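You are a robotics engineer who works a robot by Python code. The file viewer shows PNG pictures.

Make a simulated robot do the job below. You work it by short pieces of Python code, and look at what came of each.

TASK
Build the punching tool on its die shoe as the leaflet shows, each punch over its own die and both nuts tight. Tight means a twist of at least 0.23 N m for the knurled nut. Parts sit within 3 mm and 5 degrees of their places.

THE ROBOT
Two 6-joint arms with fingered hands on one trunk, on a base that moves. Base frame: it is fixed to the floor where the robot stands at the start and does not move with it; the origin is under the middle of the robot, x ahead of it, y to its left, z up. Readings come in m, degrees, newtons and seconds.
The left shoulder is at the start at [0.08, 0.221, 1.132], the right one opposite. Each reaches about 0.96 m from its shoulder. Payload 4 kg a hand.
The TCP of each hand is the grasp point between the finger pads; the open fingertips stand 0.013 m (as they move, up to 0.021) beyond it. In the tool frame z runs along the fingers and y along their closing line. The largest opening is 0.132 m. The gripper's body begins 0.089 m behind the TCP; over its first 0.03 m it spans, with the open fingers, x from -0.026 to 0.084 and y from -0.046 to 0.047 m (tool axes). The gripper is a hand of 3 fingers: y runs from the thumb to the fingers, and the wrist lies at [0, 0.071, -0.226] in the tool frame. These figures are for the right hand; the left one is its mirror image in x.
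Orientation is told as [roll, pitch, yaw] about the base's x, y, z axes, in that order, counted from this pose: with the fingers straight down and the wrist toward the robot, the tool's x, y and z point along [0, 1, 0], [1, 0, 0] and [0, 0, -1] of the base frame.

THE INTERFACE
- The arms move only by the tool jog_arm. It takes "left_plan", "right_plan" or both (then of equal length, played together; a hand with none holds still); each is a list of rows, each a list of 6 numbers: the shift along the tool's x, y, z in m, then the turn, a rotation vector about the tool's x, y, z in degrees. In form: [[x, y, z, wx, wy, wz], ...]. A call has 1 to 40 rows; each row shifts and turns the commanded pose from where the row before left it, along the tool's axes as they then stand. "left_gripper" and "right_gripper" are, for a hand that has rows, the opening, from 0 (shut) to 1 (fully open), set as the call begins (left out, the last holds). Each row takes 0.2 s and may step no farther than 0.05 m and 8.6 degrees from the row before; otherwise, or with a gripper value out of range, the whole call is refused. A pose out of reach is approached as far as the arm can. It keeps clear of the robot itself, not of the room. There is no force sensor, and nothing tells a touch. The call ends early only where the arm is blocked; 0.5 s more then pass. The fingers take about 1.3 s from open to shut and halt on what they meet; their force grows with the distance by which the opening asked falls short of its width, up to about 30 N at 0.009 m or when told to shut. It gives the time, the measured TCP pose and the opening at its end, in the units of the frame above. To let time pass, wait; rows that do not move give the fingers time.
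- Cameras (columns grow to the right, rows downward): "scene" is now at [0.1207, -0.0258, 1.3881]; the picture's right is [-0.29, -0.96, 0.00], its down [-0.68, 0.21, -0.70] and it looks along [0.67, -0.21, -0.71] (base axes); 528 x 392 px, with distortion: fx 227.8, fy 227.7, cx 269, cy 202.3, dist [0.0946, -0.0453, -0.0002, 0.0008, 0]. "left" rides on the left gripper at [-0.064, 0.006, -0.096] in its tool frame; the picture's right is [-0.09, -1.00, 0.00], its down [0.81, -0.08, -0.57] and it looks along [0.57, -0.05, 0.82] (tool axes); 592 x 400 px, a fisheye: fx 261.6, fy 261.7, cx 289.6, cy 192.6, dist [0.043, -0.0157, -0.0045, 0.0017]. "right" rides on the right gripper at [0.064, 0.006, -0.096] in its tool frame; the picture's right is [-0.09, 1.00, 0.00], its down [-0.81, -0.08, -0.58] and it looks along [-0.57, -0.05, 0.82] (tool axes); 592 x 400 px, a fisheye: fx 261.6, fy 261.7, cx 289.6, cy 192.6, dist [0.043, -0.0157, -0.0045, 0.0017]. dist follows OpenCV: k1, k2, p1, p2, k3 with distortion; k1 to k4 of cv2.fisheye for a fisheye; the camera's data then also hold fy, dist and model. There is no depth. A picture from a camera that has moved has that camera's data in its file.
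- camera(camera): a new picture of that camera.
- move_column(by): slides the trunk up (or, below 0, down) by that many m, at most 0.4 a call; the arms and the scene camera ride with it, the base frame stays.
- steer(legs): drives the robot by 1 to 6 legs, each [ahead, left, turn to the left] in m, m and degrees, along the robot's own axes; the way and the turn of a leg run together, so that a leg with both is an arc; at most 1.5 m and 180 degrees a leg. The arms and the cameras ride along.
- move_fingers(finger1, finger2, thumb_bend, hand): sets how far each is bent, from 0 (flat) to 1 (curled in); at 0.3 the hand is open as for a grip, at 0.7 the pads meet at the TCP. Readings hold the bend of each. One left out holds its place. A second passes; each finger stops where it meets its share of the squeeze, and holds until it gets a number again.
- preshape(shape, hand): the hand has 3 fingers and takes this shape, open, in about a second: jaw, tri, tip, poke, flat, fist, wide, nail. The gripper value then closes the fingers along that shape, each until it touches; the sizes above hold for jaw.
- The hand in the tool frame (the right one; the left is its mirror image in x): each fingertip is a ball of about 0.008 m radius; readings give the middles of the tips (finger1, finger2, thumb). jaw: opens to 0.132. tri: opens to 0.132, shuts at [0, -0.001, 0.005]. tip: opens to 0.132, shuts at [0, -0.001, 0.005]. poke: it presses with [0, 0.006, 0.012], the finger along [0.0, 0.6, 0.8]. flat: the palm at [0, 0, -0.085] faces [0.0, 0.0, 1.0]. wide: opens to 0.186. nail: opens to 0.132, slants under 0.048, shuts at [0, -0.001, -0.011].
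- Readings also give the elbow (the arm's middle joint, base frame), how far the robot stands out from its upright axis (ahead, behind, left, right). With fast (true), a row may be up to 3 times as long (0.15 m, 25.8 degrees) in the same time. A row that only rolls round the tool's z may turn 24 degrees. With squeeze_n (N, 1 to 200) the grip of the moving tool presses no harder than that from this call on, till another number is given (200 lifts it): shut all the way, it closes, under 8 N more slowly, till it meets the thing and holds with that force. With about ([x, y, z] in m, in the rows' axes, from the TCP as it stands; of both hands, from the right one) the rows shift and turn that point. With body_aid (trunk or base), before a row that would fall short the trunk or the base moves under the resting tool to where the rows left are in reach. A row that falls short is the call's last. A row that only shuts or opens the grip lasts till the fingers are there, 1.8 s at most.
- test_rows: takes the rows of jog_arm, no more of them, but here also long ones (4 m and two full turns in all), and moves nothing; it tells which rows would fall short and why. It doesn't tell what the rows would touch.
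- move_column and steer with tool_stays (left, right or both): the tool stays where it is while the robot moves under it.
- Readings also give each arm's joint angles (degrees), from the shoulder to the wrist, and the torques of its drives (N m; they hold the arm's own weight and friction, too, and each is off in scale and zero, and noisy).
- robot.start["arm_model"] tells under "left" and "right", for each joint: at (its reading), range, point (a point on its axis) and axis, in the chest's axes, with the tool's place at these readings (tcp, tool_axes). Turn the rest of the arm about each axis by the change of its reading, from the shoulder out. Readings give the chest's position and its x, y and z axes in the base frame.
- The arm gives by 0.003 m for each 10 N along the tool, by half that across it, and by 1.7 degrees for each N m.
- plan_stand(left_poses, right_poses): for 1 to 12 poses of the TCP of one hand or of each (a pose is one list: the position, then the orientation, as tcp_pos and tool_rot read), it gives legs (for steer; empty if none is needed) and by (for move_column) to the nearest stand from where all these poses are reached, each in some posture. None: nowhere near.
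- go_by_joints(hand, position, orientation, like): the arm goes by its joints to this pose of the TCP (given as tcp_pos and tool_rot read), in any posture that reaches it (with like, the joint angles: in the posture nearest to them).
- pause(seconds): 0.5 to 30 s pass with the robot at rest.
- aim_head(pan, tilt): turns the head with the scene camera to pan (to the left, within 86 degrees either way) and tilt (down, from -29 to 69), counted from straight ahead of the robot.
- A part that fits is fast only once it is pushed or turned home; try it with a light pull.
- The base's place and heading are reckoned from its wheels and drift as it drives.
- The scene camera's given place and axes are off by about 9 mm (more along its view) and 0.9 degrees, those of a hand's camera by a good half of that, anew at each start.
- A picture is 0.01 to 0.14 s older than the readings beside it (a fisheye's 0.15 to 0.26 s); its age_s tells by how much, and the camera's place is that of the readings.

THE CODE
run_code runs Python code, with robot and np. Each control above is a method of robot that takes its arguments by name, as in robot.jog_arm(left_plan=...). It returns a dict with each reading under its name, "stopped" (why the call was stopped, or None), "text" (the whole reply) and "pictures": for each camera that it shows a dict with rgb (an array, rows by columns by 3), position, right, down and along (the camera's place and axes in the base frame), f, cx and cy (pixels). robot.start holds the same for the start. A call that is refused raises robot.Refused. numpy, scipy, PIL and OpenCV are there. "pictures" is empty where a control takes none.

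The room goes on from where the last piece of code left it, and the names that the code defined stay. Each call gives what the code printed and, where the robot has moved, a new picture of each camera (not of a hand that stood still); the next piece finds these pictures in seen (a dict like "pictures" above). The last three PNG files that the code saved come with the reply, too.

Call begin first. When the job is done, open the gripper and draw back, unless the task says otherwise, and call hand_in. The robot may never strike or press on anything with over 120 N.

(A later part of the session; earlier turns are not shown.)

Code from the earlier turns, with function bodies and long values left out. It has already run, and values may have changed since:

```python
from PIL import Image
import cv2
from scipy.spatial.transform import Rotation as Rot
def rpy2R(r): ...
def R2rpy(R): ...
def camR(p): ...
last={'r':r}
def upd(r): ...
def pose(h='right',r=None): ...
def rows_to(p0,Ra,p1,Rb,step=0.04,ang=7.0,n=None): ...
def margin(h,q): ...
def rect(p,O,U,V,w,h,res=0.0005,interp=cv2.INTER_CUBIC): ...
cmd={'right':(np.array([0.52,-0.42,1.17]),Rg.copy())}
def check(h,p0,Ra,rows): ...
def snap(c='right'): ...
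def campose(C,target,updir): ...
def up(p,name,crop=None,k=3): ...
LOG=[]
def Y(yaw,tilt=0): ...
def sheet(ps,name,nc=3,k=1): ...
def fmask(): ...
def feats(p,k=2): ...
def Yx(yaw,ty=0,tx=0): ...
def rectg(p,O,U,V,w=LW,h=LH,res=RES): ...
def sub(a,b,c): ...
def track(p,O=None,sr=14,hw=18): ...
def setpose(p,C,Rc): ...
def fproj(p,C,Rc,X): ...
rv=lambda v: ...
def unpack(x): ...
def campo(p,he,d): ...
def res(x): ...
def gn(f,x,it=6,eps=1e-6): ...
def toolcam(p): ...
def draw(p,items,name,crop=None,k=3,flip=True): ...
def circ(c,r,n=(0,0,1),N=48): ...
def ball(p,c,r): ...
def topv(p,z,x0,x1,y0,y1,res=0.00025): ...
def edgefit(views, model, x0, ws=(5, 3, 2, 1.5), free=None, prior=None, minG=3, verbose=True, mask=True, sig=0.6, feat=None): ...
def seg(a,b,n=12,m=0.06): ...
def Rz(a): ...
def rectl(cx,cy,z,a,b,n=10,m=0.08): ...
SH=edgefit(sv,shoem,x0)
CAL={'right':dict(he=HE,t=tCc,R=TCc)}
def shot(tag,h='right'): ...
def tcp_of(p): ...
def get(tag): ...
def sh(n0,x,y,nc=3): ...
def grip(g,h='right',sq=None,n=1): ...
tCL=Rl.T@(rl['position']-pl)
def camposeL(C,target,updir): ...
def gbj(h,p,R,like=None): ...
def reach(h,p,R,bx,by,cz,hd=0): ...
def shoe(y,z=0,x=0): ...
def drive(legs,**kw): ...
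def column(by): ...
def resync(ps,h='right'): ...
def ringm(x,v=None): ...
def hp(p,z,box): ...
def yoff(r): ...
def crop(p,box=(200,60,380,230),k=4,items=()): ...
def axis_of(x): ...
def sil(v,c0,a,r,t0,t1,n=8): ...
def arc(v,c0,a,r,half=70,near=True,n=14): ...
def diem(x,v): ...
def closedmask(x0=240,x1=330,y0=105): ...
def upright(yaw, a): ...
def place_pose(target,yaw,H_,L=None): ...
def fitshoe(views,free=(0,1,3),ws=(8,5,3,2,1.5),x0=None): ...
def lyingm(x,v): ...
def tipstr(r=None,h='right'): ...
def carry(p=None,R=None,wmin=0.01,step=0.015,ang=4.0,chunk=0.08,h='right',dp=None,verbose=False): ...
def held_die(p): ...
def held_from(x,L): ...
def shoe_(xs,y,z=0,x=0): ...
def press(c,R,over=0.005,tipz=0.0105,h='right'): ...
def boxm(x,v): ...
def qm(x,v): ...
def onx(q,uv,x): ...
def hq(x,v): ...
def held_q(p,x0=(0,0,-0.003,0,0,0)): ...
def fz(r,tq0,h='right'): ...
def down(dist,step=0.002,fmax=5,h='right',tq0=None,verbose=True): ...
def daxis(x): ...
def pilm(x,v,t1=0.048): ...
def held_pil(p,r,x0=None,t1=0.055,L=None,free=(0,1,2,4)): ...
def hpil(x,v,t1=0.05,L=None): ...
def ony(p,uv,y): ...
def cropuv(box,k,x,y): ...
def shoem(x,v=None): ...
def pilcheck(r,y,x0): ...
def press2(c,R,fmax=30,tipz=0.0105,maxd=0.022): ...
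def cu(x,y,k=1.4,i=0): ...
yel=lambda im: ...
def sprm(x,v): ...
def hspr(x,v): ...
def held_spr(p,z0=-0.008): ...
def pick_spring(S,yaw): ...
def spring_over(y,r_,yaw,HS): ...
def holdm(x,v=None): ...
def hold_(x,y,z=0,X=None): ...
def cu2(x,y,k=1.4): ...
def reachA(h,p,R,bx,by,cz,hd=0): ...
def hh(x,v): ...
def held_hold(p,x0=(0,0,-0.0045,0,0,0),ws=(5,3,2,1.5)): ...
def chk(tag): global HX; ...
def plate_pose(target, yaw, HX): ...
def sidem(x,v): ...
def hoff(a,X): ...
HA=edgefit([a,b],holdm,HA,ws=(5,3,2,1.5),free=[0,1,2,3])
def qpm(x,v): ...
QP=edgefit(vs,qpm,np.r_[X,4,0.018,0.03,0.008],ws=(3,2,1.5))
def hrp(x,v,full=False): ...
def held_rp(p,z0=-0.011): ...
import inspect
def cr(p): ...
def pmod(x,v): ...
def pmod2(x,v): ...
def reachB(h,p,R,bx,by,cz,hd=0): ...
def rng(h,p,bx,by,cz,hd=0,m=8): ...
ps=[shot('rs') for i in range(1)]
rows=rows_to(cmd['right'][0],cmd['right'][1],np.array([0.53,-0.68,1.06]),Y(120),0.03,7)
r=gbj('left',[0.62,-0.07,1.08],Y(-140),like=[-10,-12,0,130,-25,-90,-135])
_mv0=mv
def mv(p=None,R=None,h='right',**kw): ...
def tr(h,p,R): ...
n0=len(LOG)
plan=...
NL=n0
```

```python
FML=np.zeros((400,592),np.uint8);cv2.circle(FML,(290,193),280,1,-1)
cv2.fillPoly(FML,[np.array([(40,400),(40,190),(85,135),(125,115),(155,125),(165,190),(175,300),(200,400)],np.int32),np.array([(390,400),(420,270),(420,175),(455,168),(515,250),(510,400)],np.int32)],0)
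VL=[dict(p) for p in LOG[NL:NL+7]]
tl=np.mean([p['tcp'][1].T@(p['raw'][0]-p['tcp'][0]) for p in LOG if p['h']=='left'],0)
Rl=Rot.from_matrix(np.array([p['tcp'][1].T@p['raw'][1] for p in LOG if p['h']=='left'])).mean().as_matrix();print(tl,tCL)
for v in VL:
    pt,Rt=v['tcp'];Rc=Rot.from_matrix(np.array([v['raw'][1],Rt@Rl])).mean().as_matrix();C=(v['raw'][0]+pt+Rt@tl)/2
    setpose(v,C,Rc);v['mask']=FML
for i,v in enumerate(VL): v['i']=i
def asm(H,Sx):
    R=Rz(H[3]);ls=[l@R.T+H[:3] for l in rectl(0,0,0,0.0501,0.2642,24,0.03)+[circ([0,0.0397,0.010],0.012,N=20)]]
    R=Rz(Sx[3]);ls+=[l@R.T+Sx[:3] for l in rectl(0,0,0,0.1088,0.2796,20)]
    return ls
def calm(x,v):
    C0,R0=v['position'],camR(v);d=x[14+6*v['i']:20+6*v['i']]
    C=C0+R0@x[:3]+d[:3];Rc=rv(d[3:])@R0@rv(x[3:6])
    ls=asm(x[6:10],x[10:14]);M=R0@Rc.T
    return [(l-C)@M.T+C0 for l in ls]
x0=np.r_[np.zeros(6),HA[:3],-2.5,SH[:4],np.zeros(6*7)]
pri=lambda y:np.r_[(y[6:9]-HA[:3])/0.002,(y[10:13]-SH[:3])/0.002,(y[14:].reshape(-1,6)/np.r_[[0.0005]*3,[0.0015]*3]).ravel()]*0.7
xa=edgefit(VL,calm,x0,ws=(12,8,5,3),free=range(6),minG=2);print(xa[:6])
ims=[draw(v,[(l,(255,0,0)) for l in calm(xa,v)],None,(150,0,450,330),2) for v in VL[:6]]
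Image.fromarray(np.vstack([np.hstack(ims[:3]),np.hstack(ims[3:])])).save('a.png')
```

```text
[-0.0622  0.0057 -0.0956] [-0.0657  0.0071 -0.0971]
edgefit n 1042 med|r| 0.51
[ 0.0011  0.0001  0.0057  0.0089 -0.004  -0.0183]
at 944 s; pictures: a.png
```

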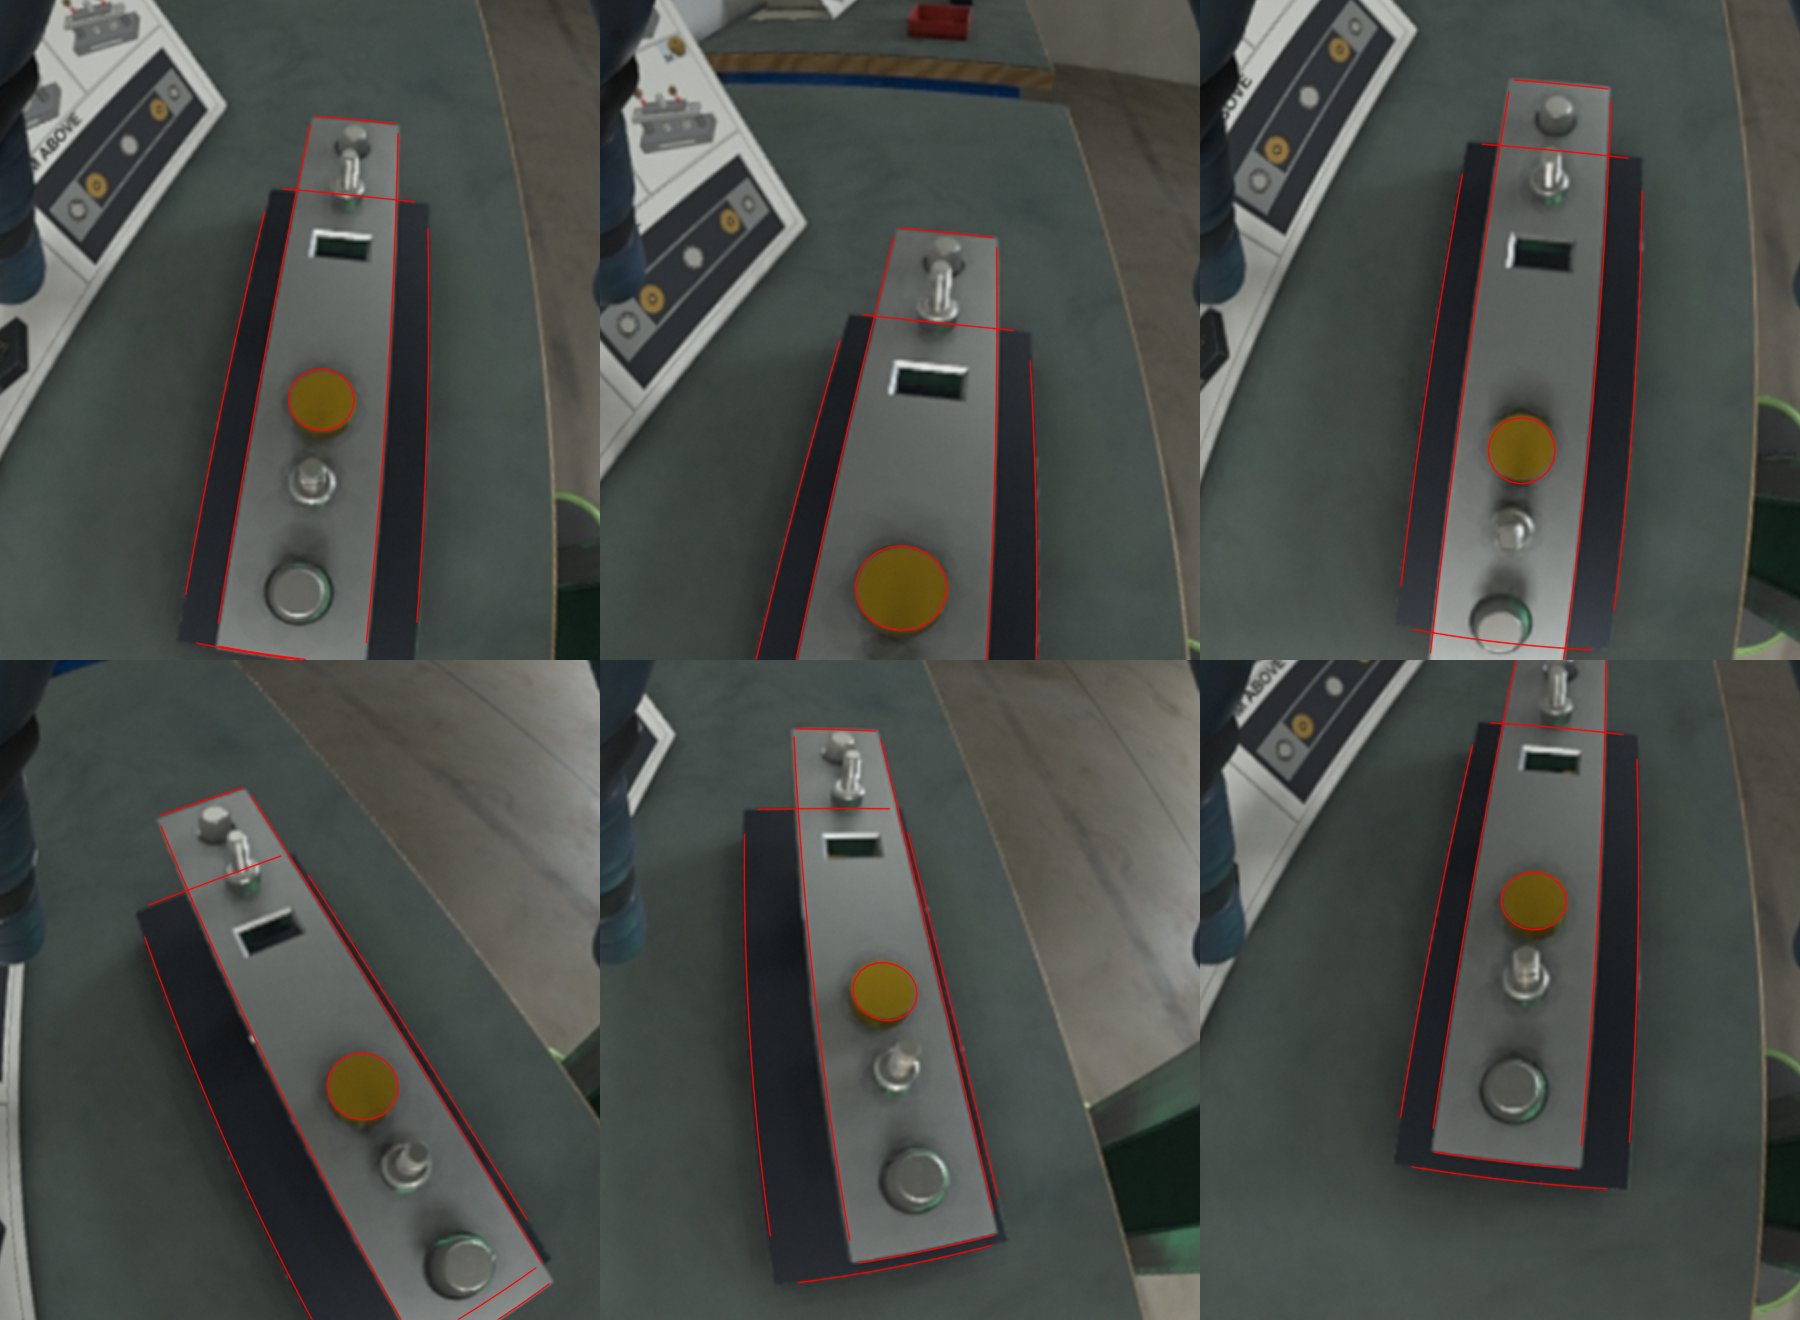

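```python
xb=edgefit(VL,calm,xa,ws=(2.5,1.5),prior=pri,minG=2.5);print(xb[:6],xb[6:10]-np.r_[HA[:3],0],xb[10:14]-SH[:4]);print((xb[14:].reshape(-1,6)*1000).round(1))
he=xb[:6];CAL['left']=dict(he=he,t=tl+Rl@he[:3],R=Rl@rv(he[3:]));print(CAL['left'])
HL=HA.copy();HL[:4]=xb[6:10]
def toolcam(p):
    q=dict(p);c=CAL[p['h']];setpose(q,c['t'],c['R']);return q
mv([0.60,-0.15,1.04],Y(-150),h='left',step=0.03,quiet=True)
n0=len(LOG)
for p,R in [([0.631,-0.074,0.99],Y(-130)),([0.631,-0.074,0.95],Y(-100)),([0.631,-0.074,0.935],Y(-86.2))]:
    mv(p,R,h='left',step=0.02,g=0.5);shot('qpL','left')
ims=[draw(v,[(l,(255,0,0)) for l in qpm(QP,v)],None,(190,60,390,260),3) for v in LOG[n0:]]
Image.fromarray(np.hstack(ims)).save('a.png')
```

```text
edgefit n 1076 med|r| 0.19
[-0.0004  0.0001  0.007   0.0071  0.005  -0.0158] [ 0.0002 -0.0008 -0.0008 -2.2603] [ 0.0009 -0.0011 -0.0012 -0.0504]
[[ 0.  -0.7 -0.1  0.1 -0.  -0.4]
 [ 0.3 -0.1 -0.  -0.1  0.1  0.1]
 [-0.3  1.1  0.1 -0.3  2.  -0.2]
 [-0.2 -0.1  0.1 -0.2 -0.6  0.1]
 [-0.7  0.4 -0.4  0.1  0.   0. ]
 [ 0.1  0.1 -0.   0.1  0.   0. ]
 [ 0.   1.3  0.2 -0.   0.1  0.2]]
{'he': array([-0.0004,  0.0001,  0.007 ,  0.0071,  0.005 , -0.0158]), 't': array([-0.0581,  0.0057, -0.0899]), 'R': array([[-0.1083,  0.8168,  0.5667],
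       [-0.9941, -0.0918, -0.0576],
       [ 0.005 , -0.5696,  0.8219]])}
at [ 0.6315 -0.0743  0.99  ] [   0.     0.1 -129.9] err mm [ 0.5 -0.3  0. ] deg [ 0.1 -0.1  0.1] w 0.0511 q [-13.0, -13.0, 116.0, -35.0, -83.0, -119.0] cz 1.5524
at [ 0.631  -0.0748  0.9499] [   0.    0. -100.] err mm [ 0.  -0.8 -0.1] deg [0. 0. 0.] w 0.0657 q [-14.0, -8.0, 104.0, -40.0, -98.0, -91.0] cz 1.5524
at [ 0.6312 -0.0753  0.9352] [  0.    0.  -86.2] err mm [ 0.2 -1.3  0.2] deg [0. 0. 0.] w 0.0657 q [-13.0, -5.0, 99.0, -39.0, -104.0, -79.0] cz 1.5519
at 953 s; pictures: scene, left, a.png
```

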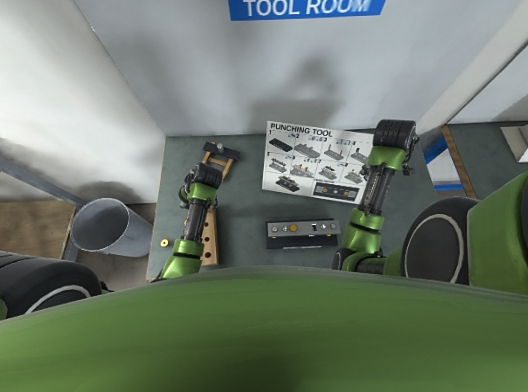

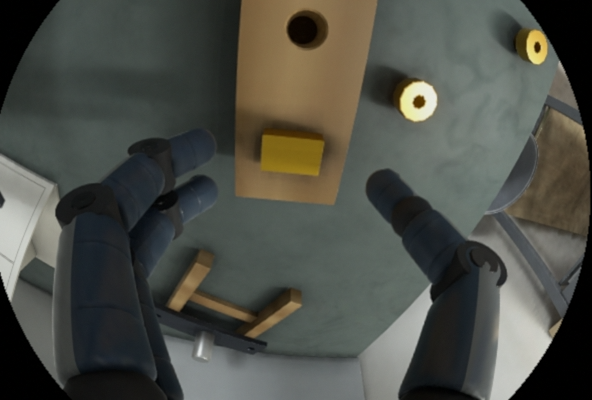

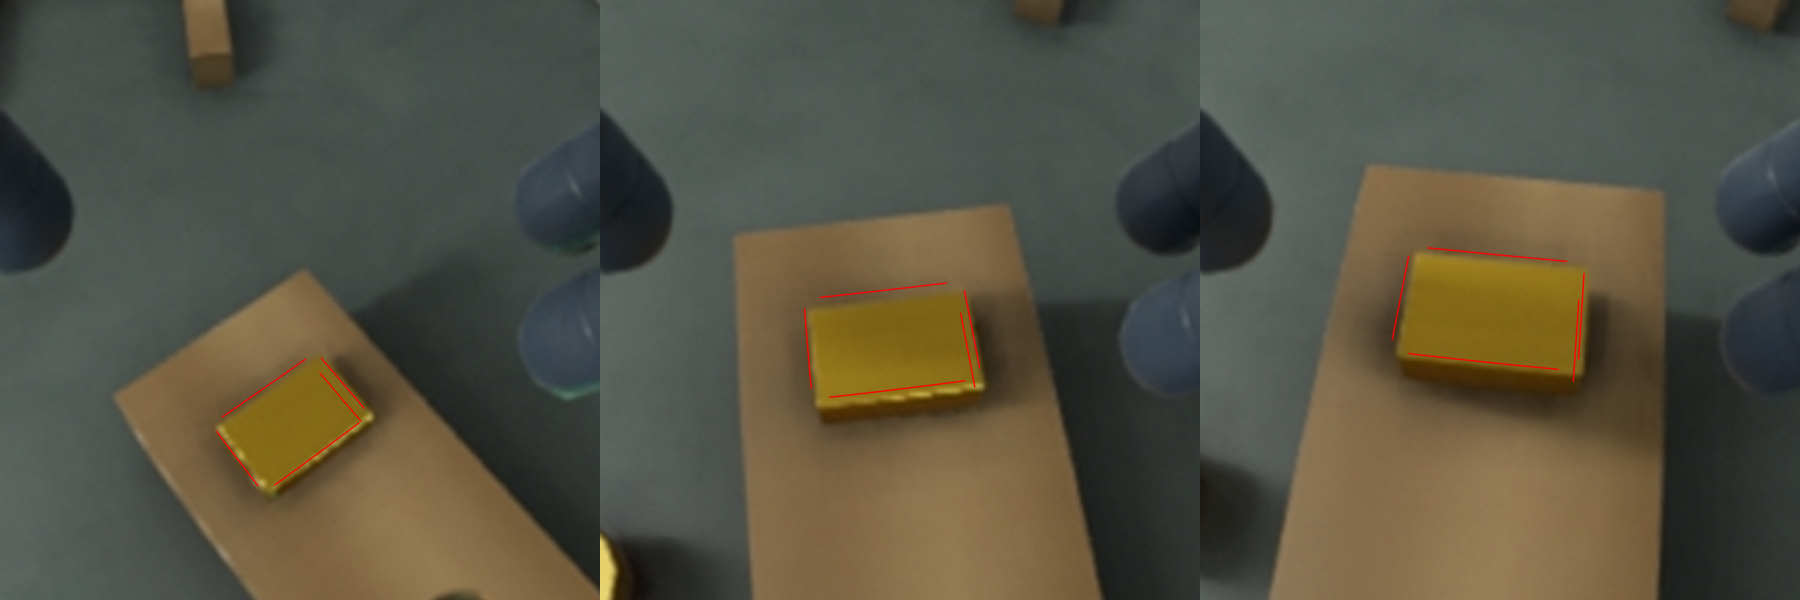

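```python
def qpm2(x,v):
    R=Rz(x[3]);ls=rectl(0,0,0,x[4],x[5],8,0.1)
    return [l@R.T+x[:3] for l in ls]
vs=[dict(v,mask=None) for v in LOG[n0:n0+3]]
QL=edgefit(vs,qpm2,QP,ws=(4,3,2,1.5),free=[0,1,3,4,5],feat=lambda im:(im[...,1:2].astype(float)-im[...,2:3])*1.5);print(QL)
r=upd(robot.preshape(shape='nail',hand='left'))
r=grip(0.31,'left',sq=8,n=3);print(tipstr(h='left'))
RQ=Y(-90+QL[3]);
mv(np.r_[QL[:2],0.915],RQ,h='left',step=0.006)
p=shot('qp1','left');pt,Rt=tcp_of(p);print((pt-cmd['left'][0])*1000)
tips=p['tips']@Rt.T+pt
def ballc(c,v,r=0.008):
    d=c-v['position'];d/=np.linalg.norm(d);e=np.cross(d,[0,0,1.]);e/=np.linalg.norm(e);f=np.cross(d,e);t=np.linspace(0,2*np.pi,30);return c+r*(np.outer(np.cos(t),e)+np.outer(np.sin(t),f))
draw(p,[(l,(255,0,0)) for l in qpm2(QL,p)]+[(ballc(c,p),(0,255,0)) for c in tips],'a.png',(190,90,400,260),6)
```

```text
edgefit n 82 med|r| 0.27
[ 0.63   -0.0743  0.9103  4.069   0.0198  0.0299  0.0095]
t955.9 w40.0 [[-11.9, 27.6, -9.5], [12.6, 28.6, -10.1], [-0.4, -29.4, -12.0]]
at [ 0.6287 -0.074   0.917 ] [  0.   -0.1 -86.2] err mm [-1.3  0.3  2. ] deg [-0.1 -0.  -0.3] w 0.0401 q [-14.0, -5.0, 96.0, -39.0, -102.0, -77.0] cz 1.5519
[-1.7152 -1.0456  1.5539]
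at 958 s; pictures: scene, left, a.png
```

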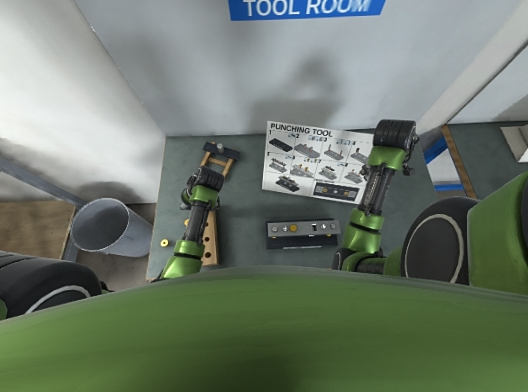

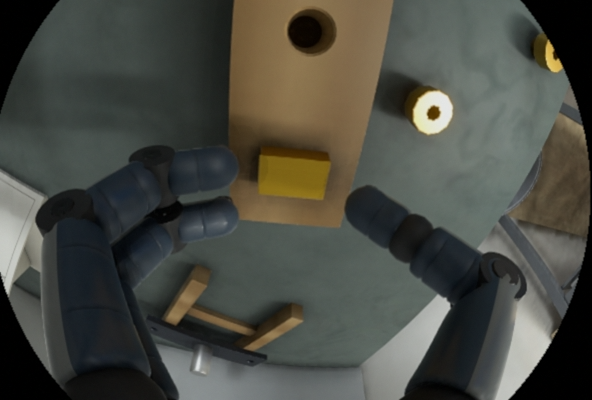

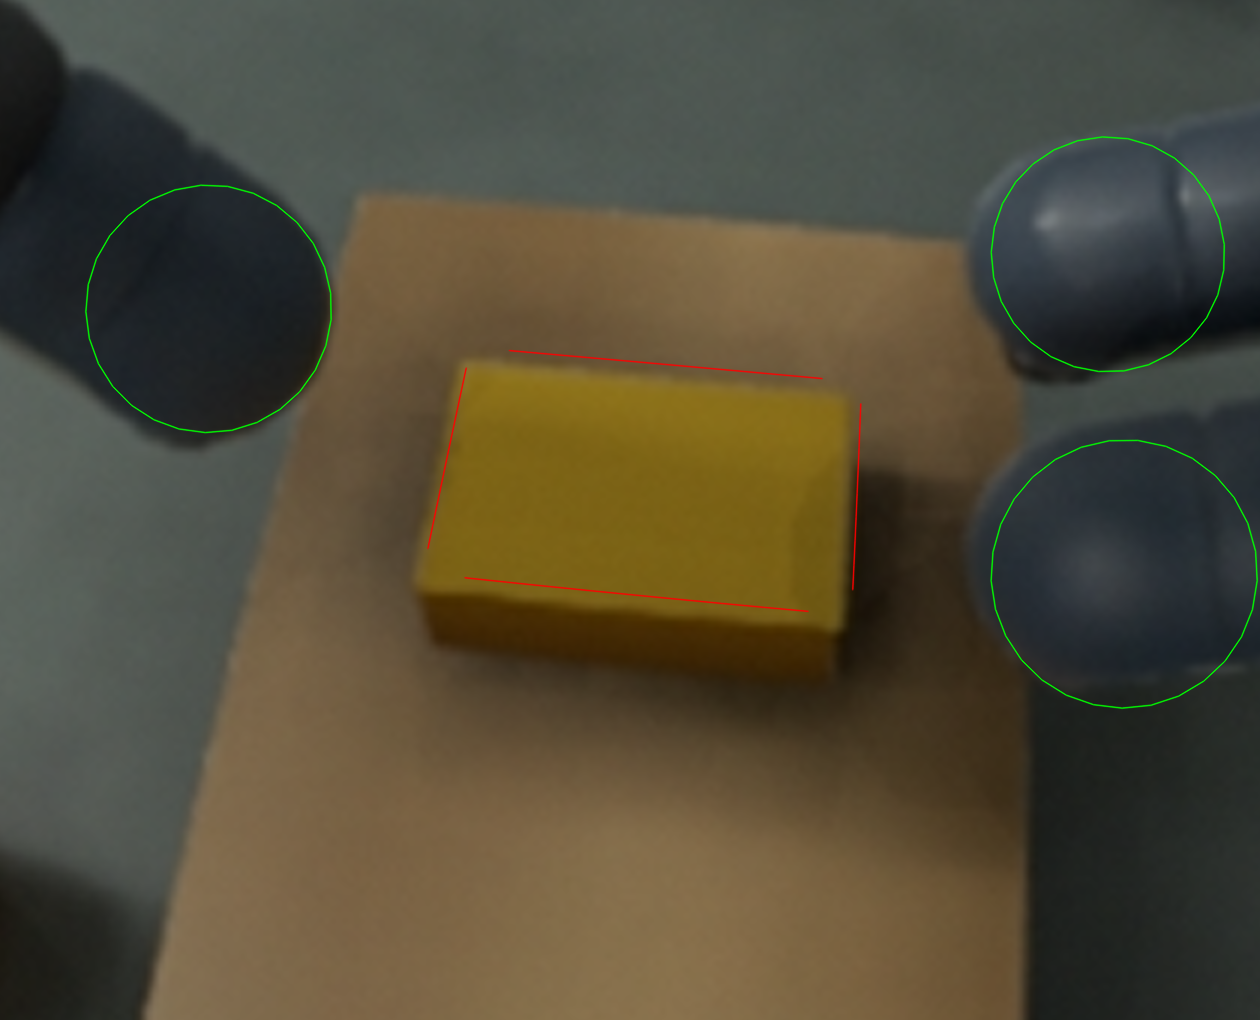

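```python
yf=lambda im:(im[...,1:2].astype(float)-im[...,2:3])*1.5
def relq(p):
    x=edgefit([dict(p,mask=None)],qpm2,QL,ws=(4,3,2,1.5),free=[0,1,3],feat=yf,verbose=False);pt,Rt=tcp_of(p)
    t=Rt.T@(x[:3]-pt);print(p['tag'],'head in tool',(t*1000).round(1),'yaw',round(x[3]-90-R2rpy(Rt)[2],1));return t
t=relq(p)
r=grip(0.275,'left',sq=8,n=2);print(tipstr(h='left'))
mv(dp=cmd['left'][1]@np.array([t[0],t[1],0])+[0,0,-0.009],h='left',step=0.004)
p=shot('qp2','left');t=relq(p);a=crop(p,(200,100,390,260),4)
ok,tq=down(0.012,0.0015,fmax=3.5,h='left')
p=shot('qp3','left');t=relq(p);b=crop(p,(200,100,390,260),4)
Image.fromarray(np.hstack([a,b])).save('a.png')
```

```text
qp1 head in tool [ 0.4 -1.4  6.3] yaw 0.2
t958.2 w36.6 [[-12.3, 26.4, -11.1], [12.5, 27.3, -11.1], [0.0, -26.9, -11.8]]
at [ 0.6299 -0.0723  0.9069] [ -0.1  -0.1 -86.2] err mm [-0.4  0.6  0.9] deg [-0.1  0.1 -0.3] w 0.0362 q [-13.0, -5.0, 94.0, -39.0, -100.0, -76.0] cz 1.5519
qp2 head in tool [-0.1  0.2 -2.8] yaw 0.1
  down [(0.9045, 1.6, 0.6), (0.903, 0.4, 0.6), (0.9015, 1.2, 0.9), (0.9, 0.3, -0.8), (0.8985, 1.9, 1.1), (0.897, 0.8, 1.5), (0.8955, 3.3, 3.7)] t964.0 w37.6 [[-11.6, 26.0, -10.4], [13.0, 25.9, -11.1], [0.3, -27.3, -12.7]]
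qp3 head in tool [  0.2   0.5 -11.7] yaw 0.0
at 965 s; pictures: scene, left, a.png
```

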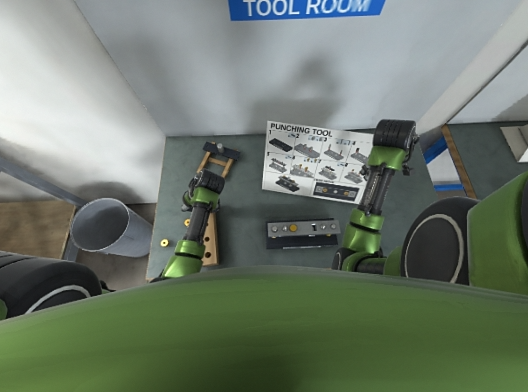

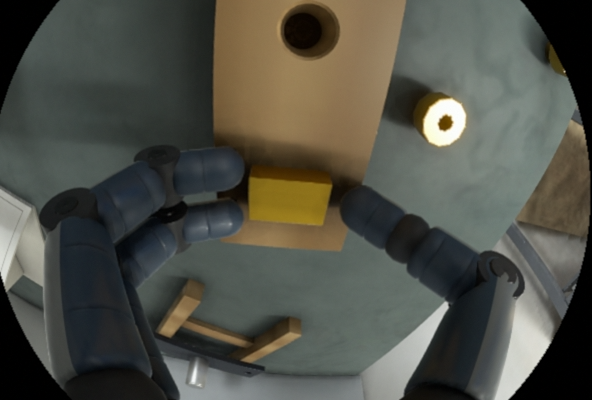

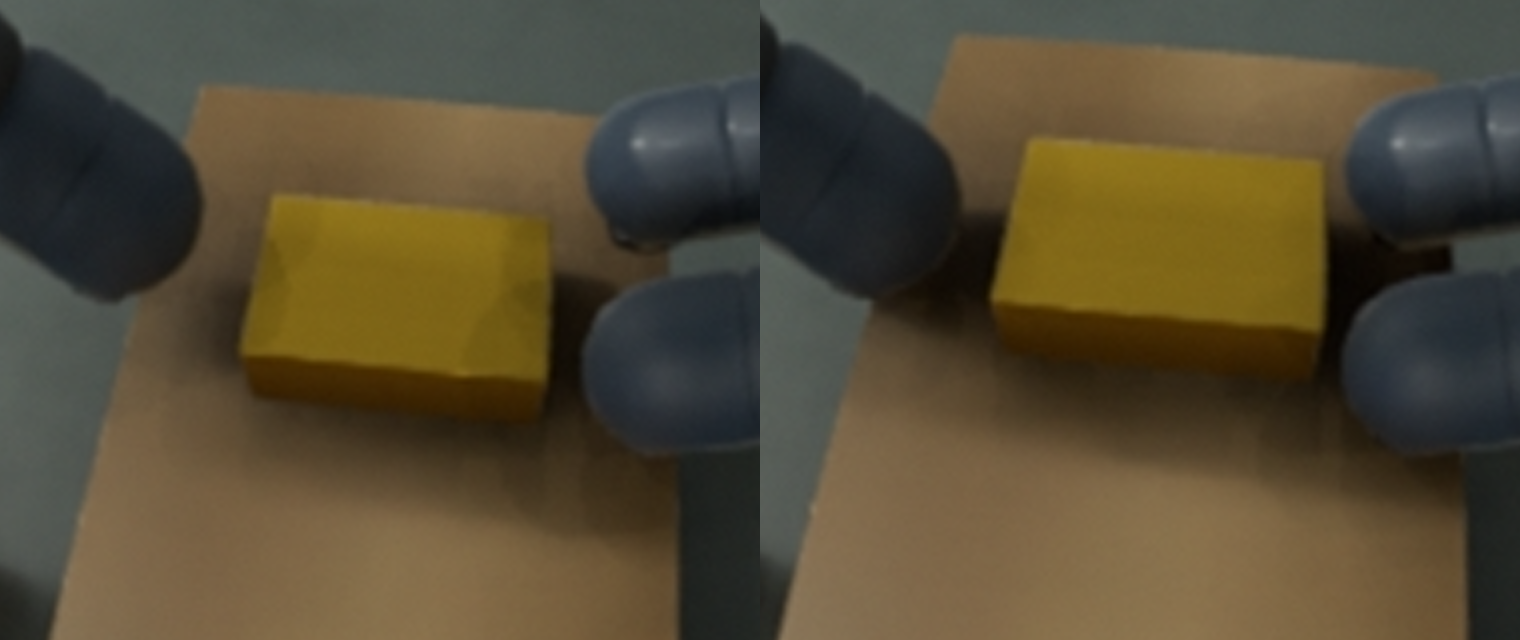

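```python
r=grip(0,'left',sq=8,n=3);print(tipstr(h='left'))
mv(dp=[0,0,0.014],h='left',step=0.003)
def hqm(x,v):
    R=rv(np.array([x[4],x[5],x[3]]));w,l=0.0198,0.0299
    ls=[seg([-w/2,-l/2,0],[-w/2,l/2,0],10,0.15),seg([w/2,-l/2,0],[w/2,l/2,0],10,0.15),seg([-w/2,-l/2,0.0098],[-w/2,l/2,0.0098],10,0.15),seg([-w/2,l/2,0],[w/2,l/2,0],6,0.25),seg([-w/2,-l/2,0],[-w/2*0.3,-l/2,0],3,0.2),seg([-w/2,-l/2,0],[-w/2,-l/2,0.0098],3,0.2)]
    return [l@R.T+x[:3] for l in ls]
def held_qp(p,x0=None):
    q=toolcam(p);q['mask']=None
    x=edgefit([q],hqm,[0,0.0005,-0.0117,0,0,0] if x0 is None else x0,ws=(4,3,2,1.5),free=[1,2,3],verbose=False,minG=2)
    print(p['tag'],(x[:3]*1000).round(1),np.degrees(x[3]).round(1),tipstr(h='left'));return x,q
ims=[]
for i in range(3):
    p=shot('qp4','left');x,q=held_qp(p);ims.append(crop(q,(220,120,370,260),4,[(l,(255,0,0)) for l in hqm(x,q)]))
    if i<2: upd(robot.pause(seconds=4))
Image.fromarray(np.hstack(ims)).save('a.png')
```

```text
t965.9 w27.9 [[-11.3, 20.9, -10.6], [12.0, 21.2, -10.2], [0.6, -21.0, -12.7]]
at [ 0.6295 -0.073   0.9112] [ -0.1  -0.1 -86.1] err mm [-0.8 -0.1  1.7] deg [-0.1  0.1 -0.2] w 0.0279 q [-13.0, -5.0, 95.0, -39.0, -101.0, -77.0] cz 1.5521
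qp4 [  0.   -0.4 -12.9] -0.6 t967.9 w27.9 [[-11.3, 20.9, -10.6], [12.0, 21.2, -10.2], [0.6, -21.0, -12.7]]
qp4 [  0.   -0.5 -11.7] -3.1 t972.4 w25.1 [[-11.3, 20.9, -10.6], [12.0, 21.2, -10.2], [0.8, -21.8, -12.1]]
qp4 [  0.   -0.2 -11.6] -2.3 t976.9 w25.1 [[-11.3, 20.9, -10.6], [12.0, 21.2, -10.2], [-0.2, -21.1, -11.8]]
at 977 s; pictures: scene, left, a.png
```

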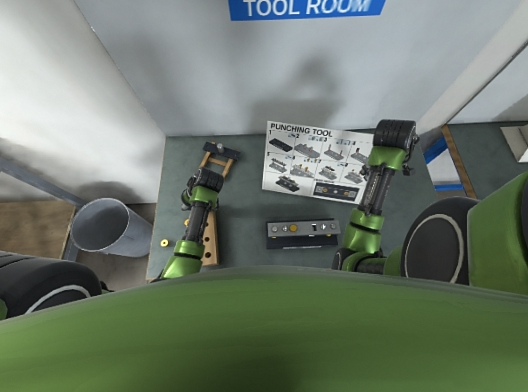

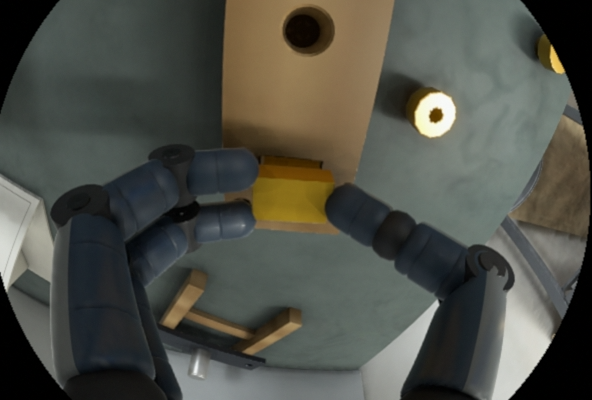

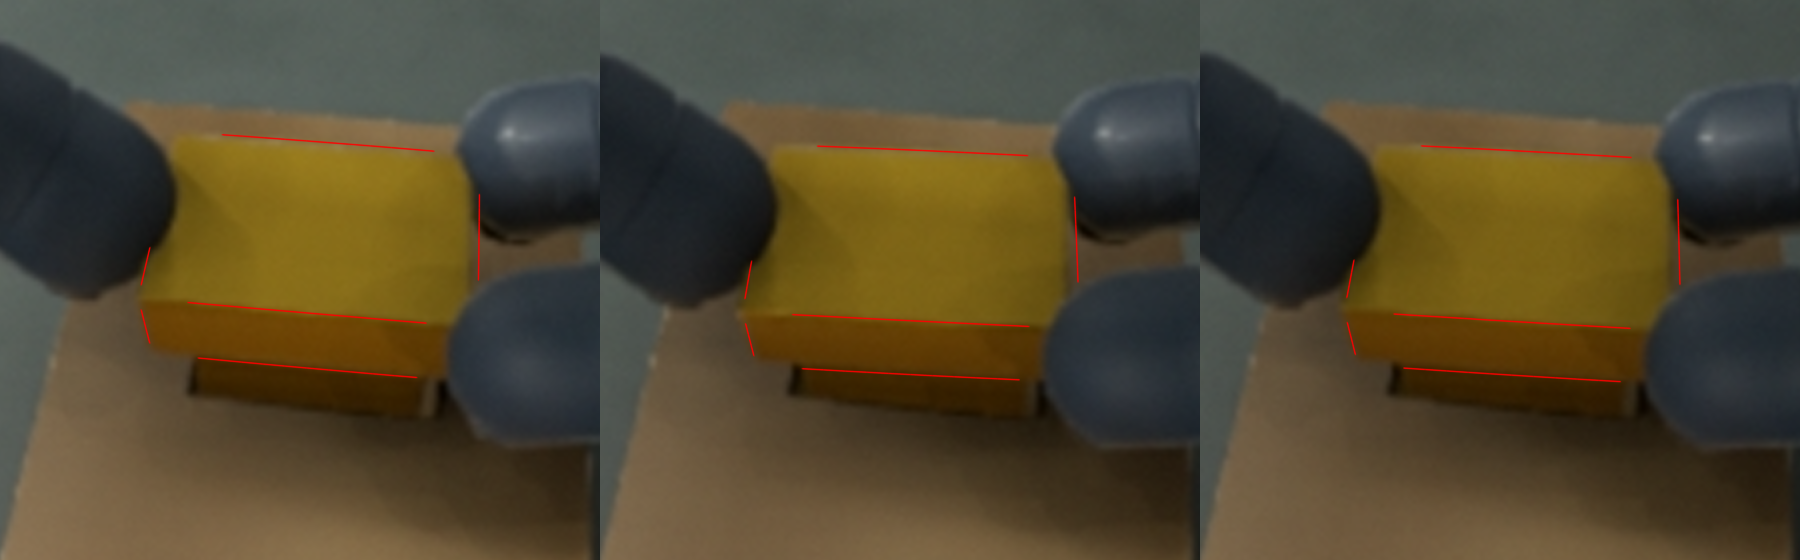

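```python
ims=[]
for i in range(3):
    upd(robot.pause(seconds=4))
    if i==1: mv(dp=[0,0,0.012],h='left',step=0.004)
    p=shot('qp5','left');x,q=held_qp(p);ims.append(crop(q,(220,120,370,260),4,[(l,(255,0,0)) for l in hqm(x,q)]))
Image.fromarray(np.hstack(ims)).save('a.png')
S=hold_(0,-0.04,0,HL);print(S)
p0,R0=cmd['left'];way=[(p0,R0),(np.r_[p0[:2],0.98],R0),(np.array([0.60,-0.15,1.0]),Y(-130)),(np.array([0.58,-0.35,1.01]),Y(-182.3)),(np.array([0.57,-0.489,1.01]),Y(-182.3)),(np.r_[S[:2],1.01],Y(-182.3)),(np.r_[S[:2],0.949],Y(-182.3))]
rows=sum([rows_to(*way[i],*way[i+1],0.05,8) for i in range(len(way)-1)],[]);print(len(rows),check('left',p0,R0,rows)[1:]);print(robot.test_rows(left_plan=rows)['text'][:400])
```

```text
qp5 [  0.   -0.2 -12.3] -0.7 t981.4 w26.1 [[-11.3, 20.9, -10.6], [12.1, 21.2, -11.2], [-0.7, -20.6, -12.9]]
at [ 0.6303 -0.0724  0.9221] [ -0.2  -0.1 -86.1] err mm [0.  0.5 0.6] deg [-0.1  0.2 -0.2] w 0.0264 q [-13.0, -5.0, 97.0, -39.0, -102.0, -78.0] cz 1.5521
qp5 [  0.   -1.2 -11.7] -3.5 t987.3 w25.4 [[-12.0, 19.3, -11.5], [12.1, 21.2, -11.2], [0.3, -22.2, -12.0]]
qp5 [  0.   -0.7 -11.7] -2.8 t991.8 w25.5 [[-11.9, 21.2, -10.3], [12.1, 21.2, -11.2], [0.3, -22.2, -12.0]]
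[ 0.5061 -0.4904  0.9505]
33 (-1, 0)
left hand would fall short: row 16, 17, 18, 19, 20, 21, 22, 23, 24, 25, 26 (row 16: joint 6 at its end (1 is at the shoulder); short by 0.003 m and 5.0 degrees; another posture of the arm reaches the last pose; with body_aid the robot looks for a place from which the rows are in reach)
left fingertips at the last pose, as now bent (base frame): [[0.517, -0.469, 0.961], [0.493, -0.47, 0.961], [0.50
at 992 s; pictures: scene, left, a.png
```

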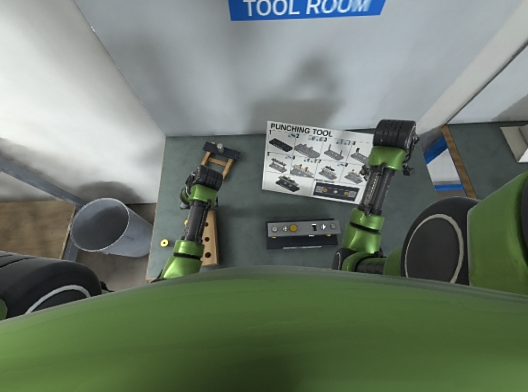

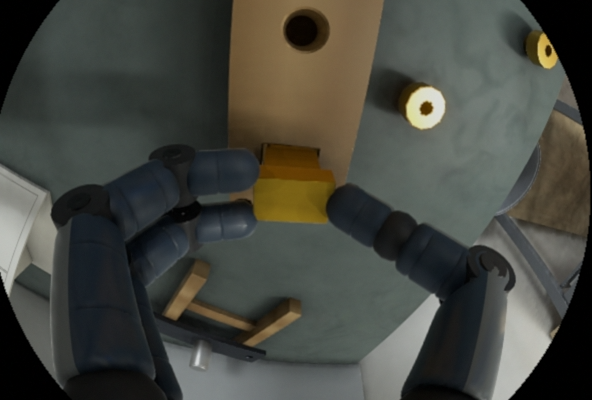

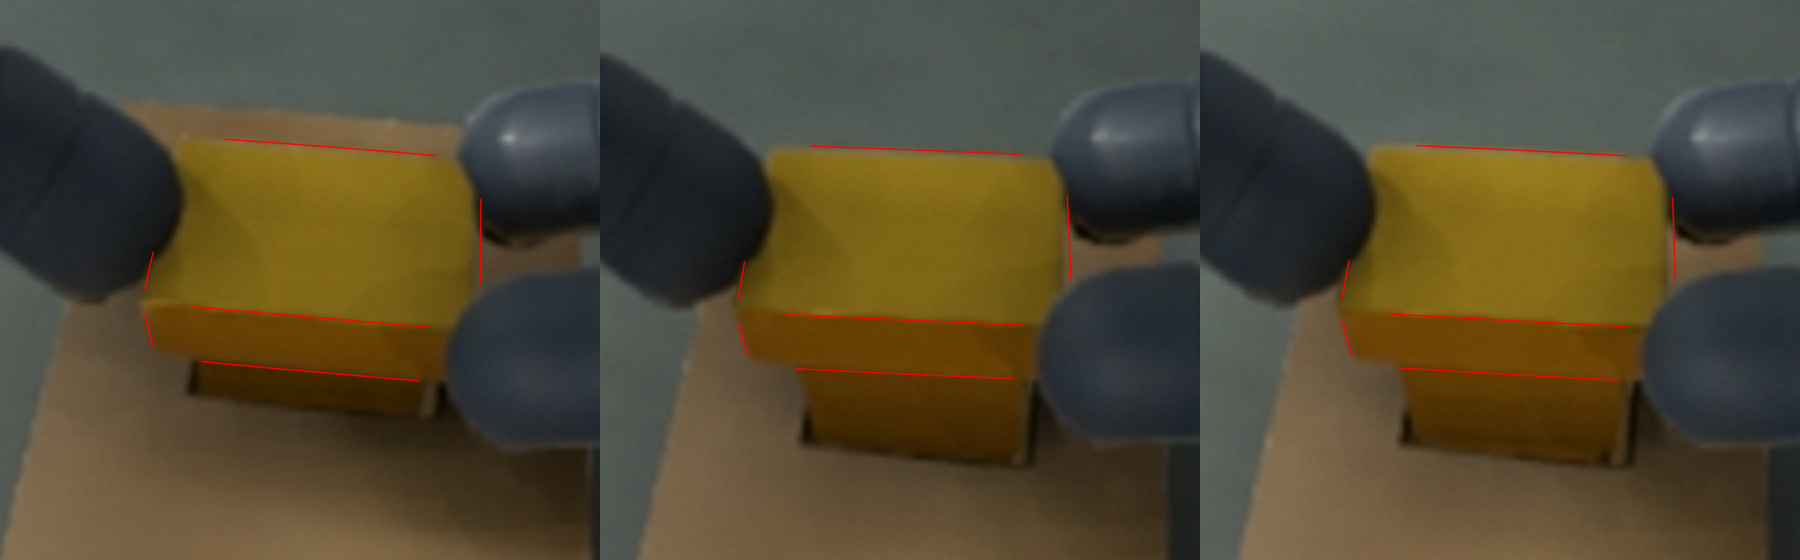

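```python
for p_,R_ in way: print(p_,R2rpy(R_))
print([len(rows_to(*way[i],*way[i+1],0.05,8)) for i in range(len(way)-1)])
out=[]
for i in range(10):
    r=robot.camera(camera='left');p=r['pictures']['left'];p['h']='left';p['tag']='w';upd(robot.pause(seconds=0.5));x,q=held_qp(p)
```

```text
[ 0.6303 -0.0729  0.9215] [0. 0. 0.]
[ 0.6303 -0.0729  0.98  ] [0. 0. 0.]
[ 0.6  -0.15  1.  ] [   0.    0. -130.]
[ 0.58 -0.35  1.01] [  0.    0.  177.7]
[ 0.57  -0.489  1.01 ] [  0.    0.  177.7]
[ 0.5061 -0.4904  1.01  ] [  0.    0.  177.7]
[ 0.5061 -0.4904  0.949 ] [  0.    0.  177.7]
[2, 17, 7, 3, 2, 2]
w [  0.   -1.3 -11.6] -2.8 t992.3 w25.5 [[-11.9, 21.2, -10.3], [12.1, 21.2, -11.2], [0.3, -22.2, -12.0]]
w [  0.   -1.3 -11.7] -3.0 t992.9 w25.5 [[-12.4, 20.2, -9.7], [11.9, 21.1, -9.8], [0.0, -21.0, -12.8]]
w [  0.   -0.5 -11.9] -1.8 t993.4 w25.5 [[-12.4, 20.2, -9.7], [11.9, 21.1, -9.8], [0.0, -21.0, -12.8]]
w [  0.   -0.3 -11.9] -1.6 t993.9 w25.6 [[-12.4, 20.2, -9.7], [11.9, 21.1, -9.8], [0.0, -21.0, -12.8]]
w [  0.   -0.3 -11.9] -1.4 t994.4 w25.6 [[-12.4, 20.2, -9.7], [11.9, 21.1, -9.8], [0.0, -21.0, -12.8]]
w [  0.   -0.3 -11.9] -1.4 t994.9 w25.6 [[-12.4, 20.2, -9.7], [11.9, 21.1, -9.8], [0.0, -21.0, -12.8]]
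w [  0.   -0.3 -11.9] -1.4 t995.4 w25.6 [[-12.4, 20.2, -9.7], [11.9, 21.1, -9.8], [0.0, -21.0, -12.8]]
w [  0.   -0.2 -11.9] -1.4 t995.9 w25.6 [[-12.4, 20.2, -9.7], [11.9, 21.1, -9.8], [0.0, -21.0, -12.8]]
w [  0.   -0.3 -11.9] -1.4 t996.4 w25.6 [[-12.4, 20.2, -9.7], [11.9, 21.1, -9.8], [0.0, -21.0, -12.8]]
w [  0.   -0.3 -11.9] -1.4 t996.9 w25.6 [[-12.4, 20.2, -9.7], [11.9, 21.1, -9.8], [0.0, -21.0, -12.8]]
at 997 s; pictures: scene
```

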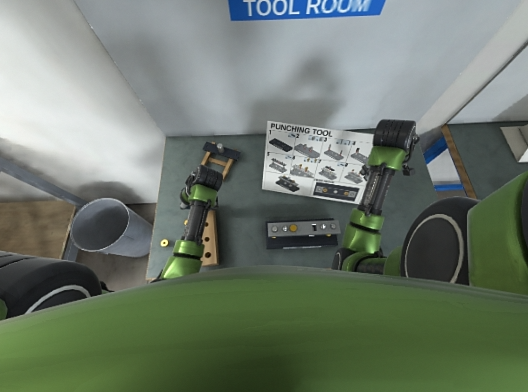

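```python
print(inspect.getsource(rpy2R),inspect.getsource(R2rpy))
R0=np.array([[0,1,0],[1,0,0],[0,0,-1.]]).T
print(R2rpy(cmd['left'][1]),R2rpy(pose('left')[1]),last['r']['left_tool_rot'],R2rpy(cmd['right'][1]),last['r']['right_tool_rot'])
import dis
names=set()
for k in ['rpy2R','R2rpy','upd','pose','rows_to','show','chest','ik','fk6','margin','check','_mv0','shot','edgefit','grip','gbj','reach','drive','column','carry','fz','down','draw','proj','ray','circ','seg','rectl','Rz','tcp_of','camposeL','press2','sheet']:
    for ins in dis.get_instructions(globals()[k]):
        if ins.opname=='LOAD_GLOBAL' and ins.argval in globals() and not callable(globals()[ins.argval]): names.add(ins.argval)
print(names)
pa,Ra_=cmd['left'];way=[(pa,Ra_),(np.r_[pa[:2],0.97],Ra_),(np.array([0.60,-0.15,1.0]),Y(-130)),(np.array([0.58,-0.35,1.01]),Y(-182.3)),(np.array([0.57,-0.489,1.01]),Y(-182.3)),(np.r_[S[:2],1.01],Y(-182.3)),(np.r_[S[:2],0.949],Y(-182.3))]
rows=sum([rows_to(*way[i],*way[i+1],0.05,8) for i in range(len(way)-1)],[]);print(len(rows),check('left',pa,Ra_,rows)[1:]);print(robot.test_rows(left_plan=rows)['text'][:500])
```

```text
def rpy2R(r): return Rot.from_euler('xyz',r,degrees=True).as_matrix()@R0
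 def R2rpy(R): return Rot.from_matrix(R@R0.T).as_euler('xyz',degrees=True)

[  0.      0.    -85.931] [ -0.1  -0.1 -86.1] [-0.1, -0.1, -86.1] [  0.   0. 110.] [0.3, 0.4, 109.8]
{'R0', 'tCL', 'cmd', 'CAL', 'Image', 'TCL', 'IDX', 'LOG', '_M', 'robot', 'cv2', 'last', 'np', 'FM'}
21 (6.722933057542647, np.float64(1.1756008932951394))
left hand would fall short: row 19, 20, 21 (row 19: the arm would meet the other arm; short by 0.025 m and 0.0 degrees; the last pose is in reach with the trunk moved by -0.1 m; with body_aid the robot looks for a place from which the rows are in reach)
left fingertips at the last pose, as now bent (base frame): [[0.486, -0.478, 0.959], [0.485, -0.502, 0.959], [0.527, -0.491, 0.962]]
at 997 s; pictures: scene
```

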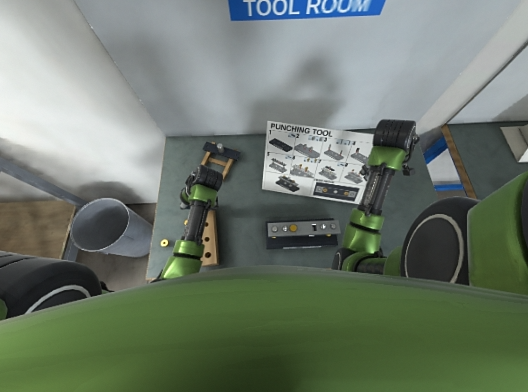

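```python
t=tr('right',[0.60,-0.93,1.10],Y(75));print(t)
if 'every' in t: mv([0.60,-0.93,1.10],Y(75),step=0.04)
print(robot.test_rows(left_plan=rows)['text'][:200])
p=shot('qp6','left');x,q=held_qp(p)
```

```text
every row is in reach
at [ 0.5988 -0.9291  1.1023] [ 0.3  0.3 74.9] err mm [-1.2  0.9  2.3] deg [-0.2  0.4 -0.1] w 0.0659 q [48.0, 18.0, 98.0, -33.0, -92.0, -131.0] cz 1.5514
every row is in reach
left fingertips at the last pose, as now bent (base frame): [[0.486, -0.478, 0.96], [0.485, -0.502, 0.96], [0.528, -0.492, 0.961]]
qp6 [  0.   -0.5 -11.7] -2.0 t1000.0 w25.5 [[-12.1, 21.7, -11.2], [11.5, 21.0, -10.9], [0.7, -21.5, -12.3]]
at 1000 s; pictures: scene, right
```

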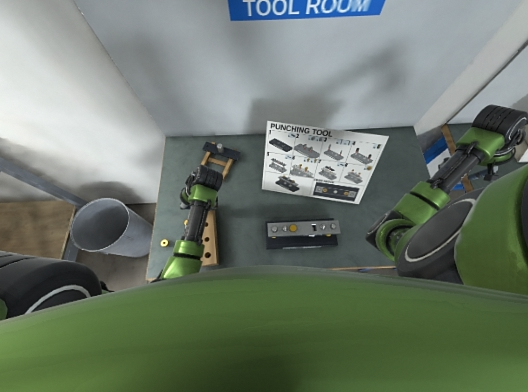

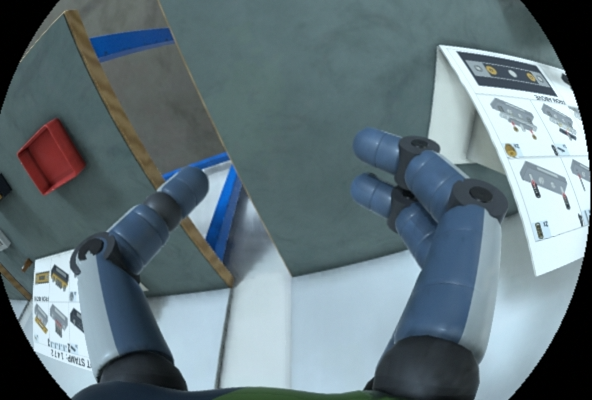

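```python
mv(dp=[0,0,0.0135],h='left',step=0.004)
ims=[]
for i in range(10):
    p=shot('qp7','left');x,q=held_qp(p)
    if i in(0,5,9): ims.append(crop(q,(220,100,370,260),4,[(l,(255,0,0)) for l in hqm(x,q)]))
    if i>3: upd(robot.pause(seconds=0.7))
Image.fromarray(np.hstack(ims)).save('a.png')
```

```text
at [ 0.6303 -0.0739  0.9349] [ -0.2  -0.1 -86.1] err mm [ 0.  -1.  -0.1] deg [-0.1  0.2 -0.2] w 0.0255 q [-13.0, -5.0, 100.0, -39.0, -104.0, -79.0] cz 1.5514
qp7 [  0.   -0.7 -11.7] -1.8 t1001.7 w25.5 [[-12.1, 21.7, -11.2], [11.5, 21.0, -10.9], [0.7, -21.5, -12.3]]
qp7 [  0.   -0.6 -11.6] -2.2 t1002.2 w25.5 [[-12.1, 21.7, -11.2], [11.5, 21.0, -10.9], [0.7, -21.5, -12.3]]
qp7 [  0.   -0.8 -11.6] -2.1 t1002.7 w25.7 [[-12.1, 21.7, -11.2], [11.5, 21.0, -10.9], [-0.6, -21.6, -12.2]]
qp7 [  0.   -0.8 -11.7] -3.0 t1003.2 w25.7 [[-12.1, 21.7, -11.2], [11.5, 21.0, -10.9], [-0.6, -21.6, -12.2]]
qp7 [  0.   -0.8 -11.7] -3.1 t1003.7 w25.7 [[-12.1, 21.7, -11.2], [11.5, 21.0, -10.9], [-0.6, -21.6, -12.2]]
qp7 [  0.   -0.8 -11.7] -3.2 t1004.9 w25.7 [[-12.1, 21.7, -11.2], [11.5, 21.0, -10.9], [-0.6, -21.6, -12.2]]
qp7 [  0.   -0.8 -11.7] -2.9 t1006.1 w25.7 [[-12.1, 21.7, -11.2], [11.5, 21.0, -10.9], [-0.6, -21.6, -12.2]]
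qp7 [  0.   -0.8 -11.7] -3.2 t1007.3 w25.7 [[-12.1, 21.7, -11.2], [11.5, 21.0, -10.9], [-0.6, -21.6, -12.2]]
qp7 [  0.   -0.8 -11.7] -3.0 t1008.5 w25.7 [[-12.1, 21.7, -11.2], [11.5, 21.0, -10.9], [-0.6, -21.6, -12.2]]
qp7 [  0.   -0.8 -11.7] -3.1 t1009.8 w25.7 [[-12.1, 21.7, -11.2], [11.5, 21.0, -10.9], [-0.6, -21.6, -12.2]]
at 1010 s; pictures: scene, left, a.png
```

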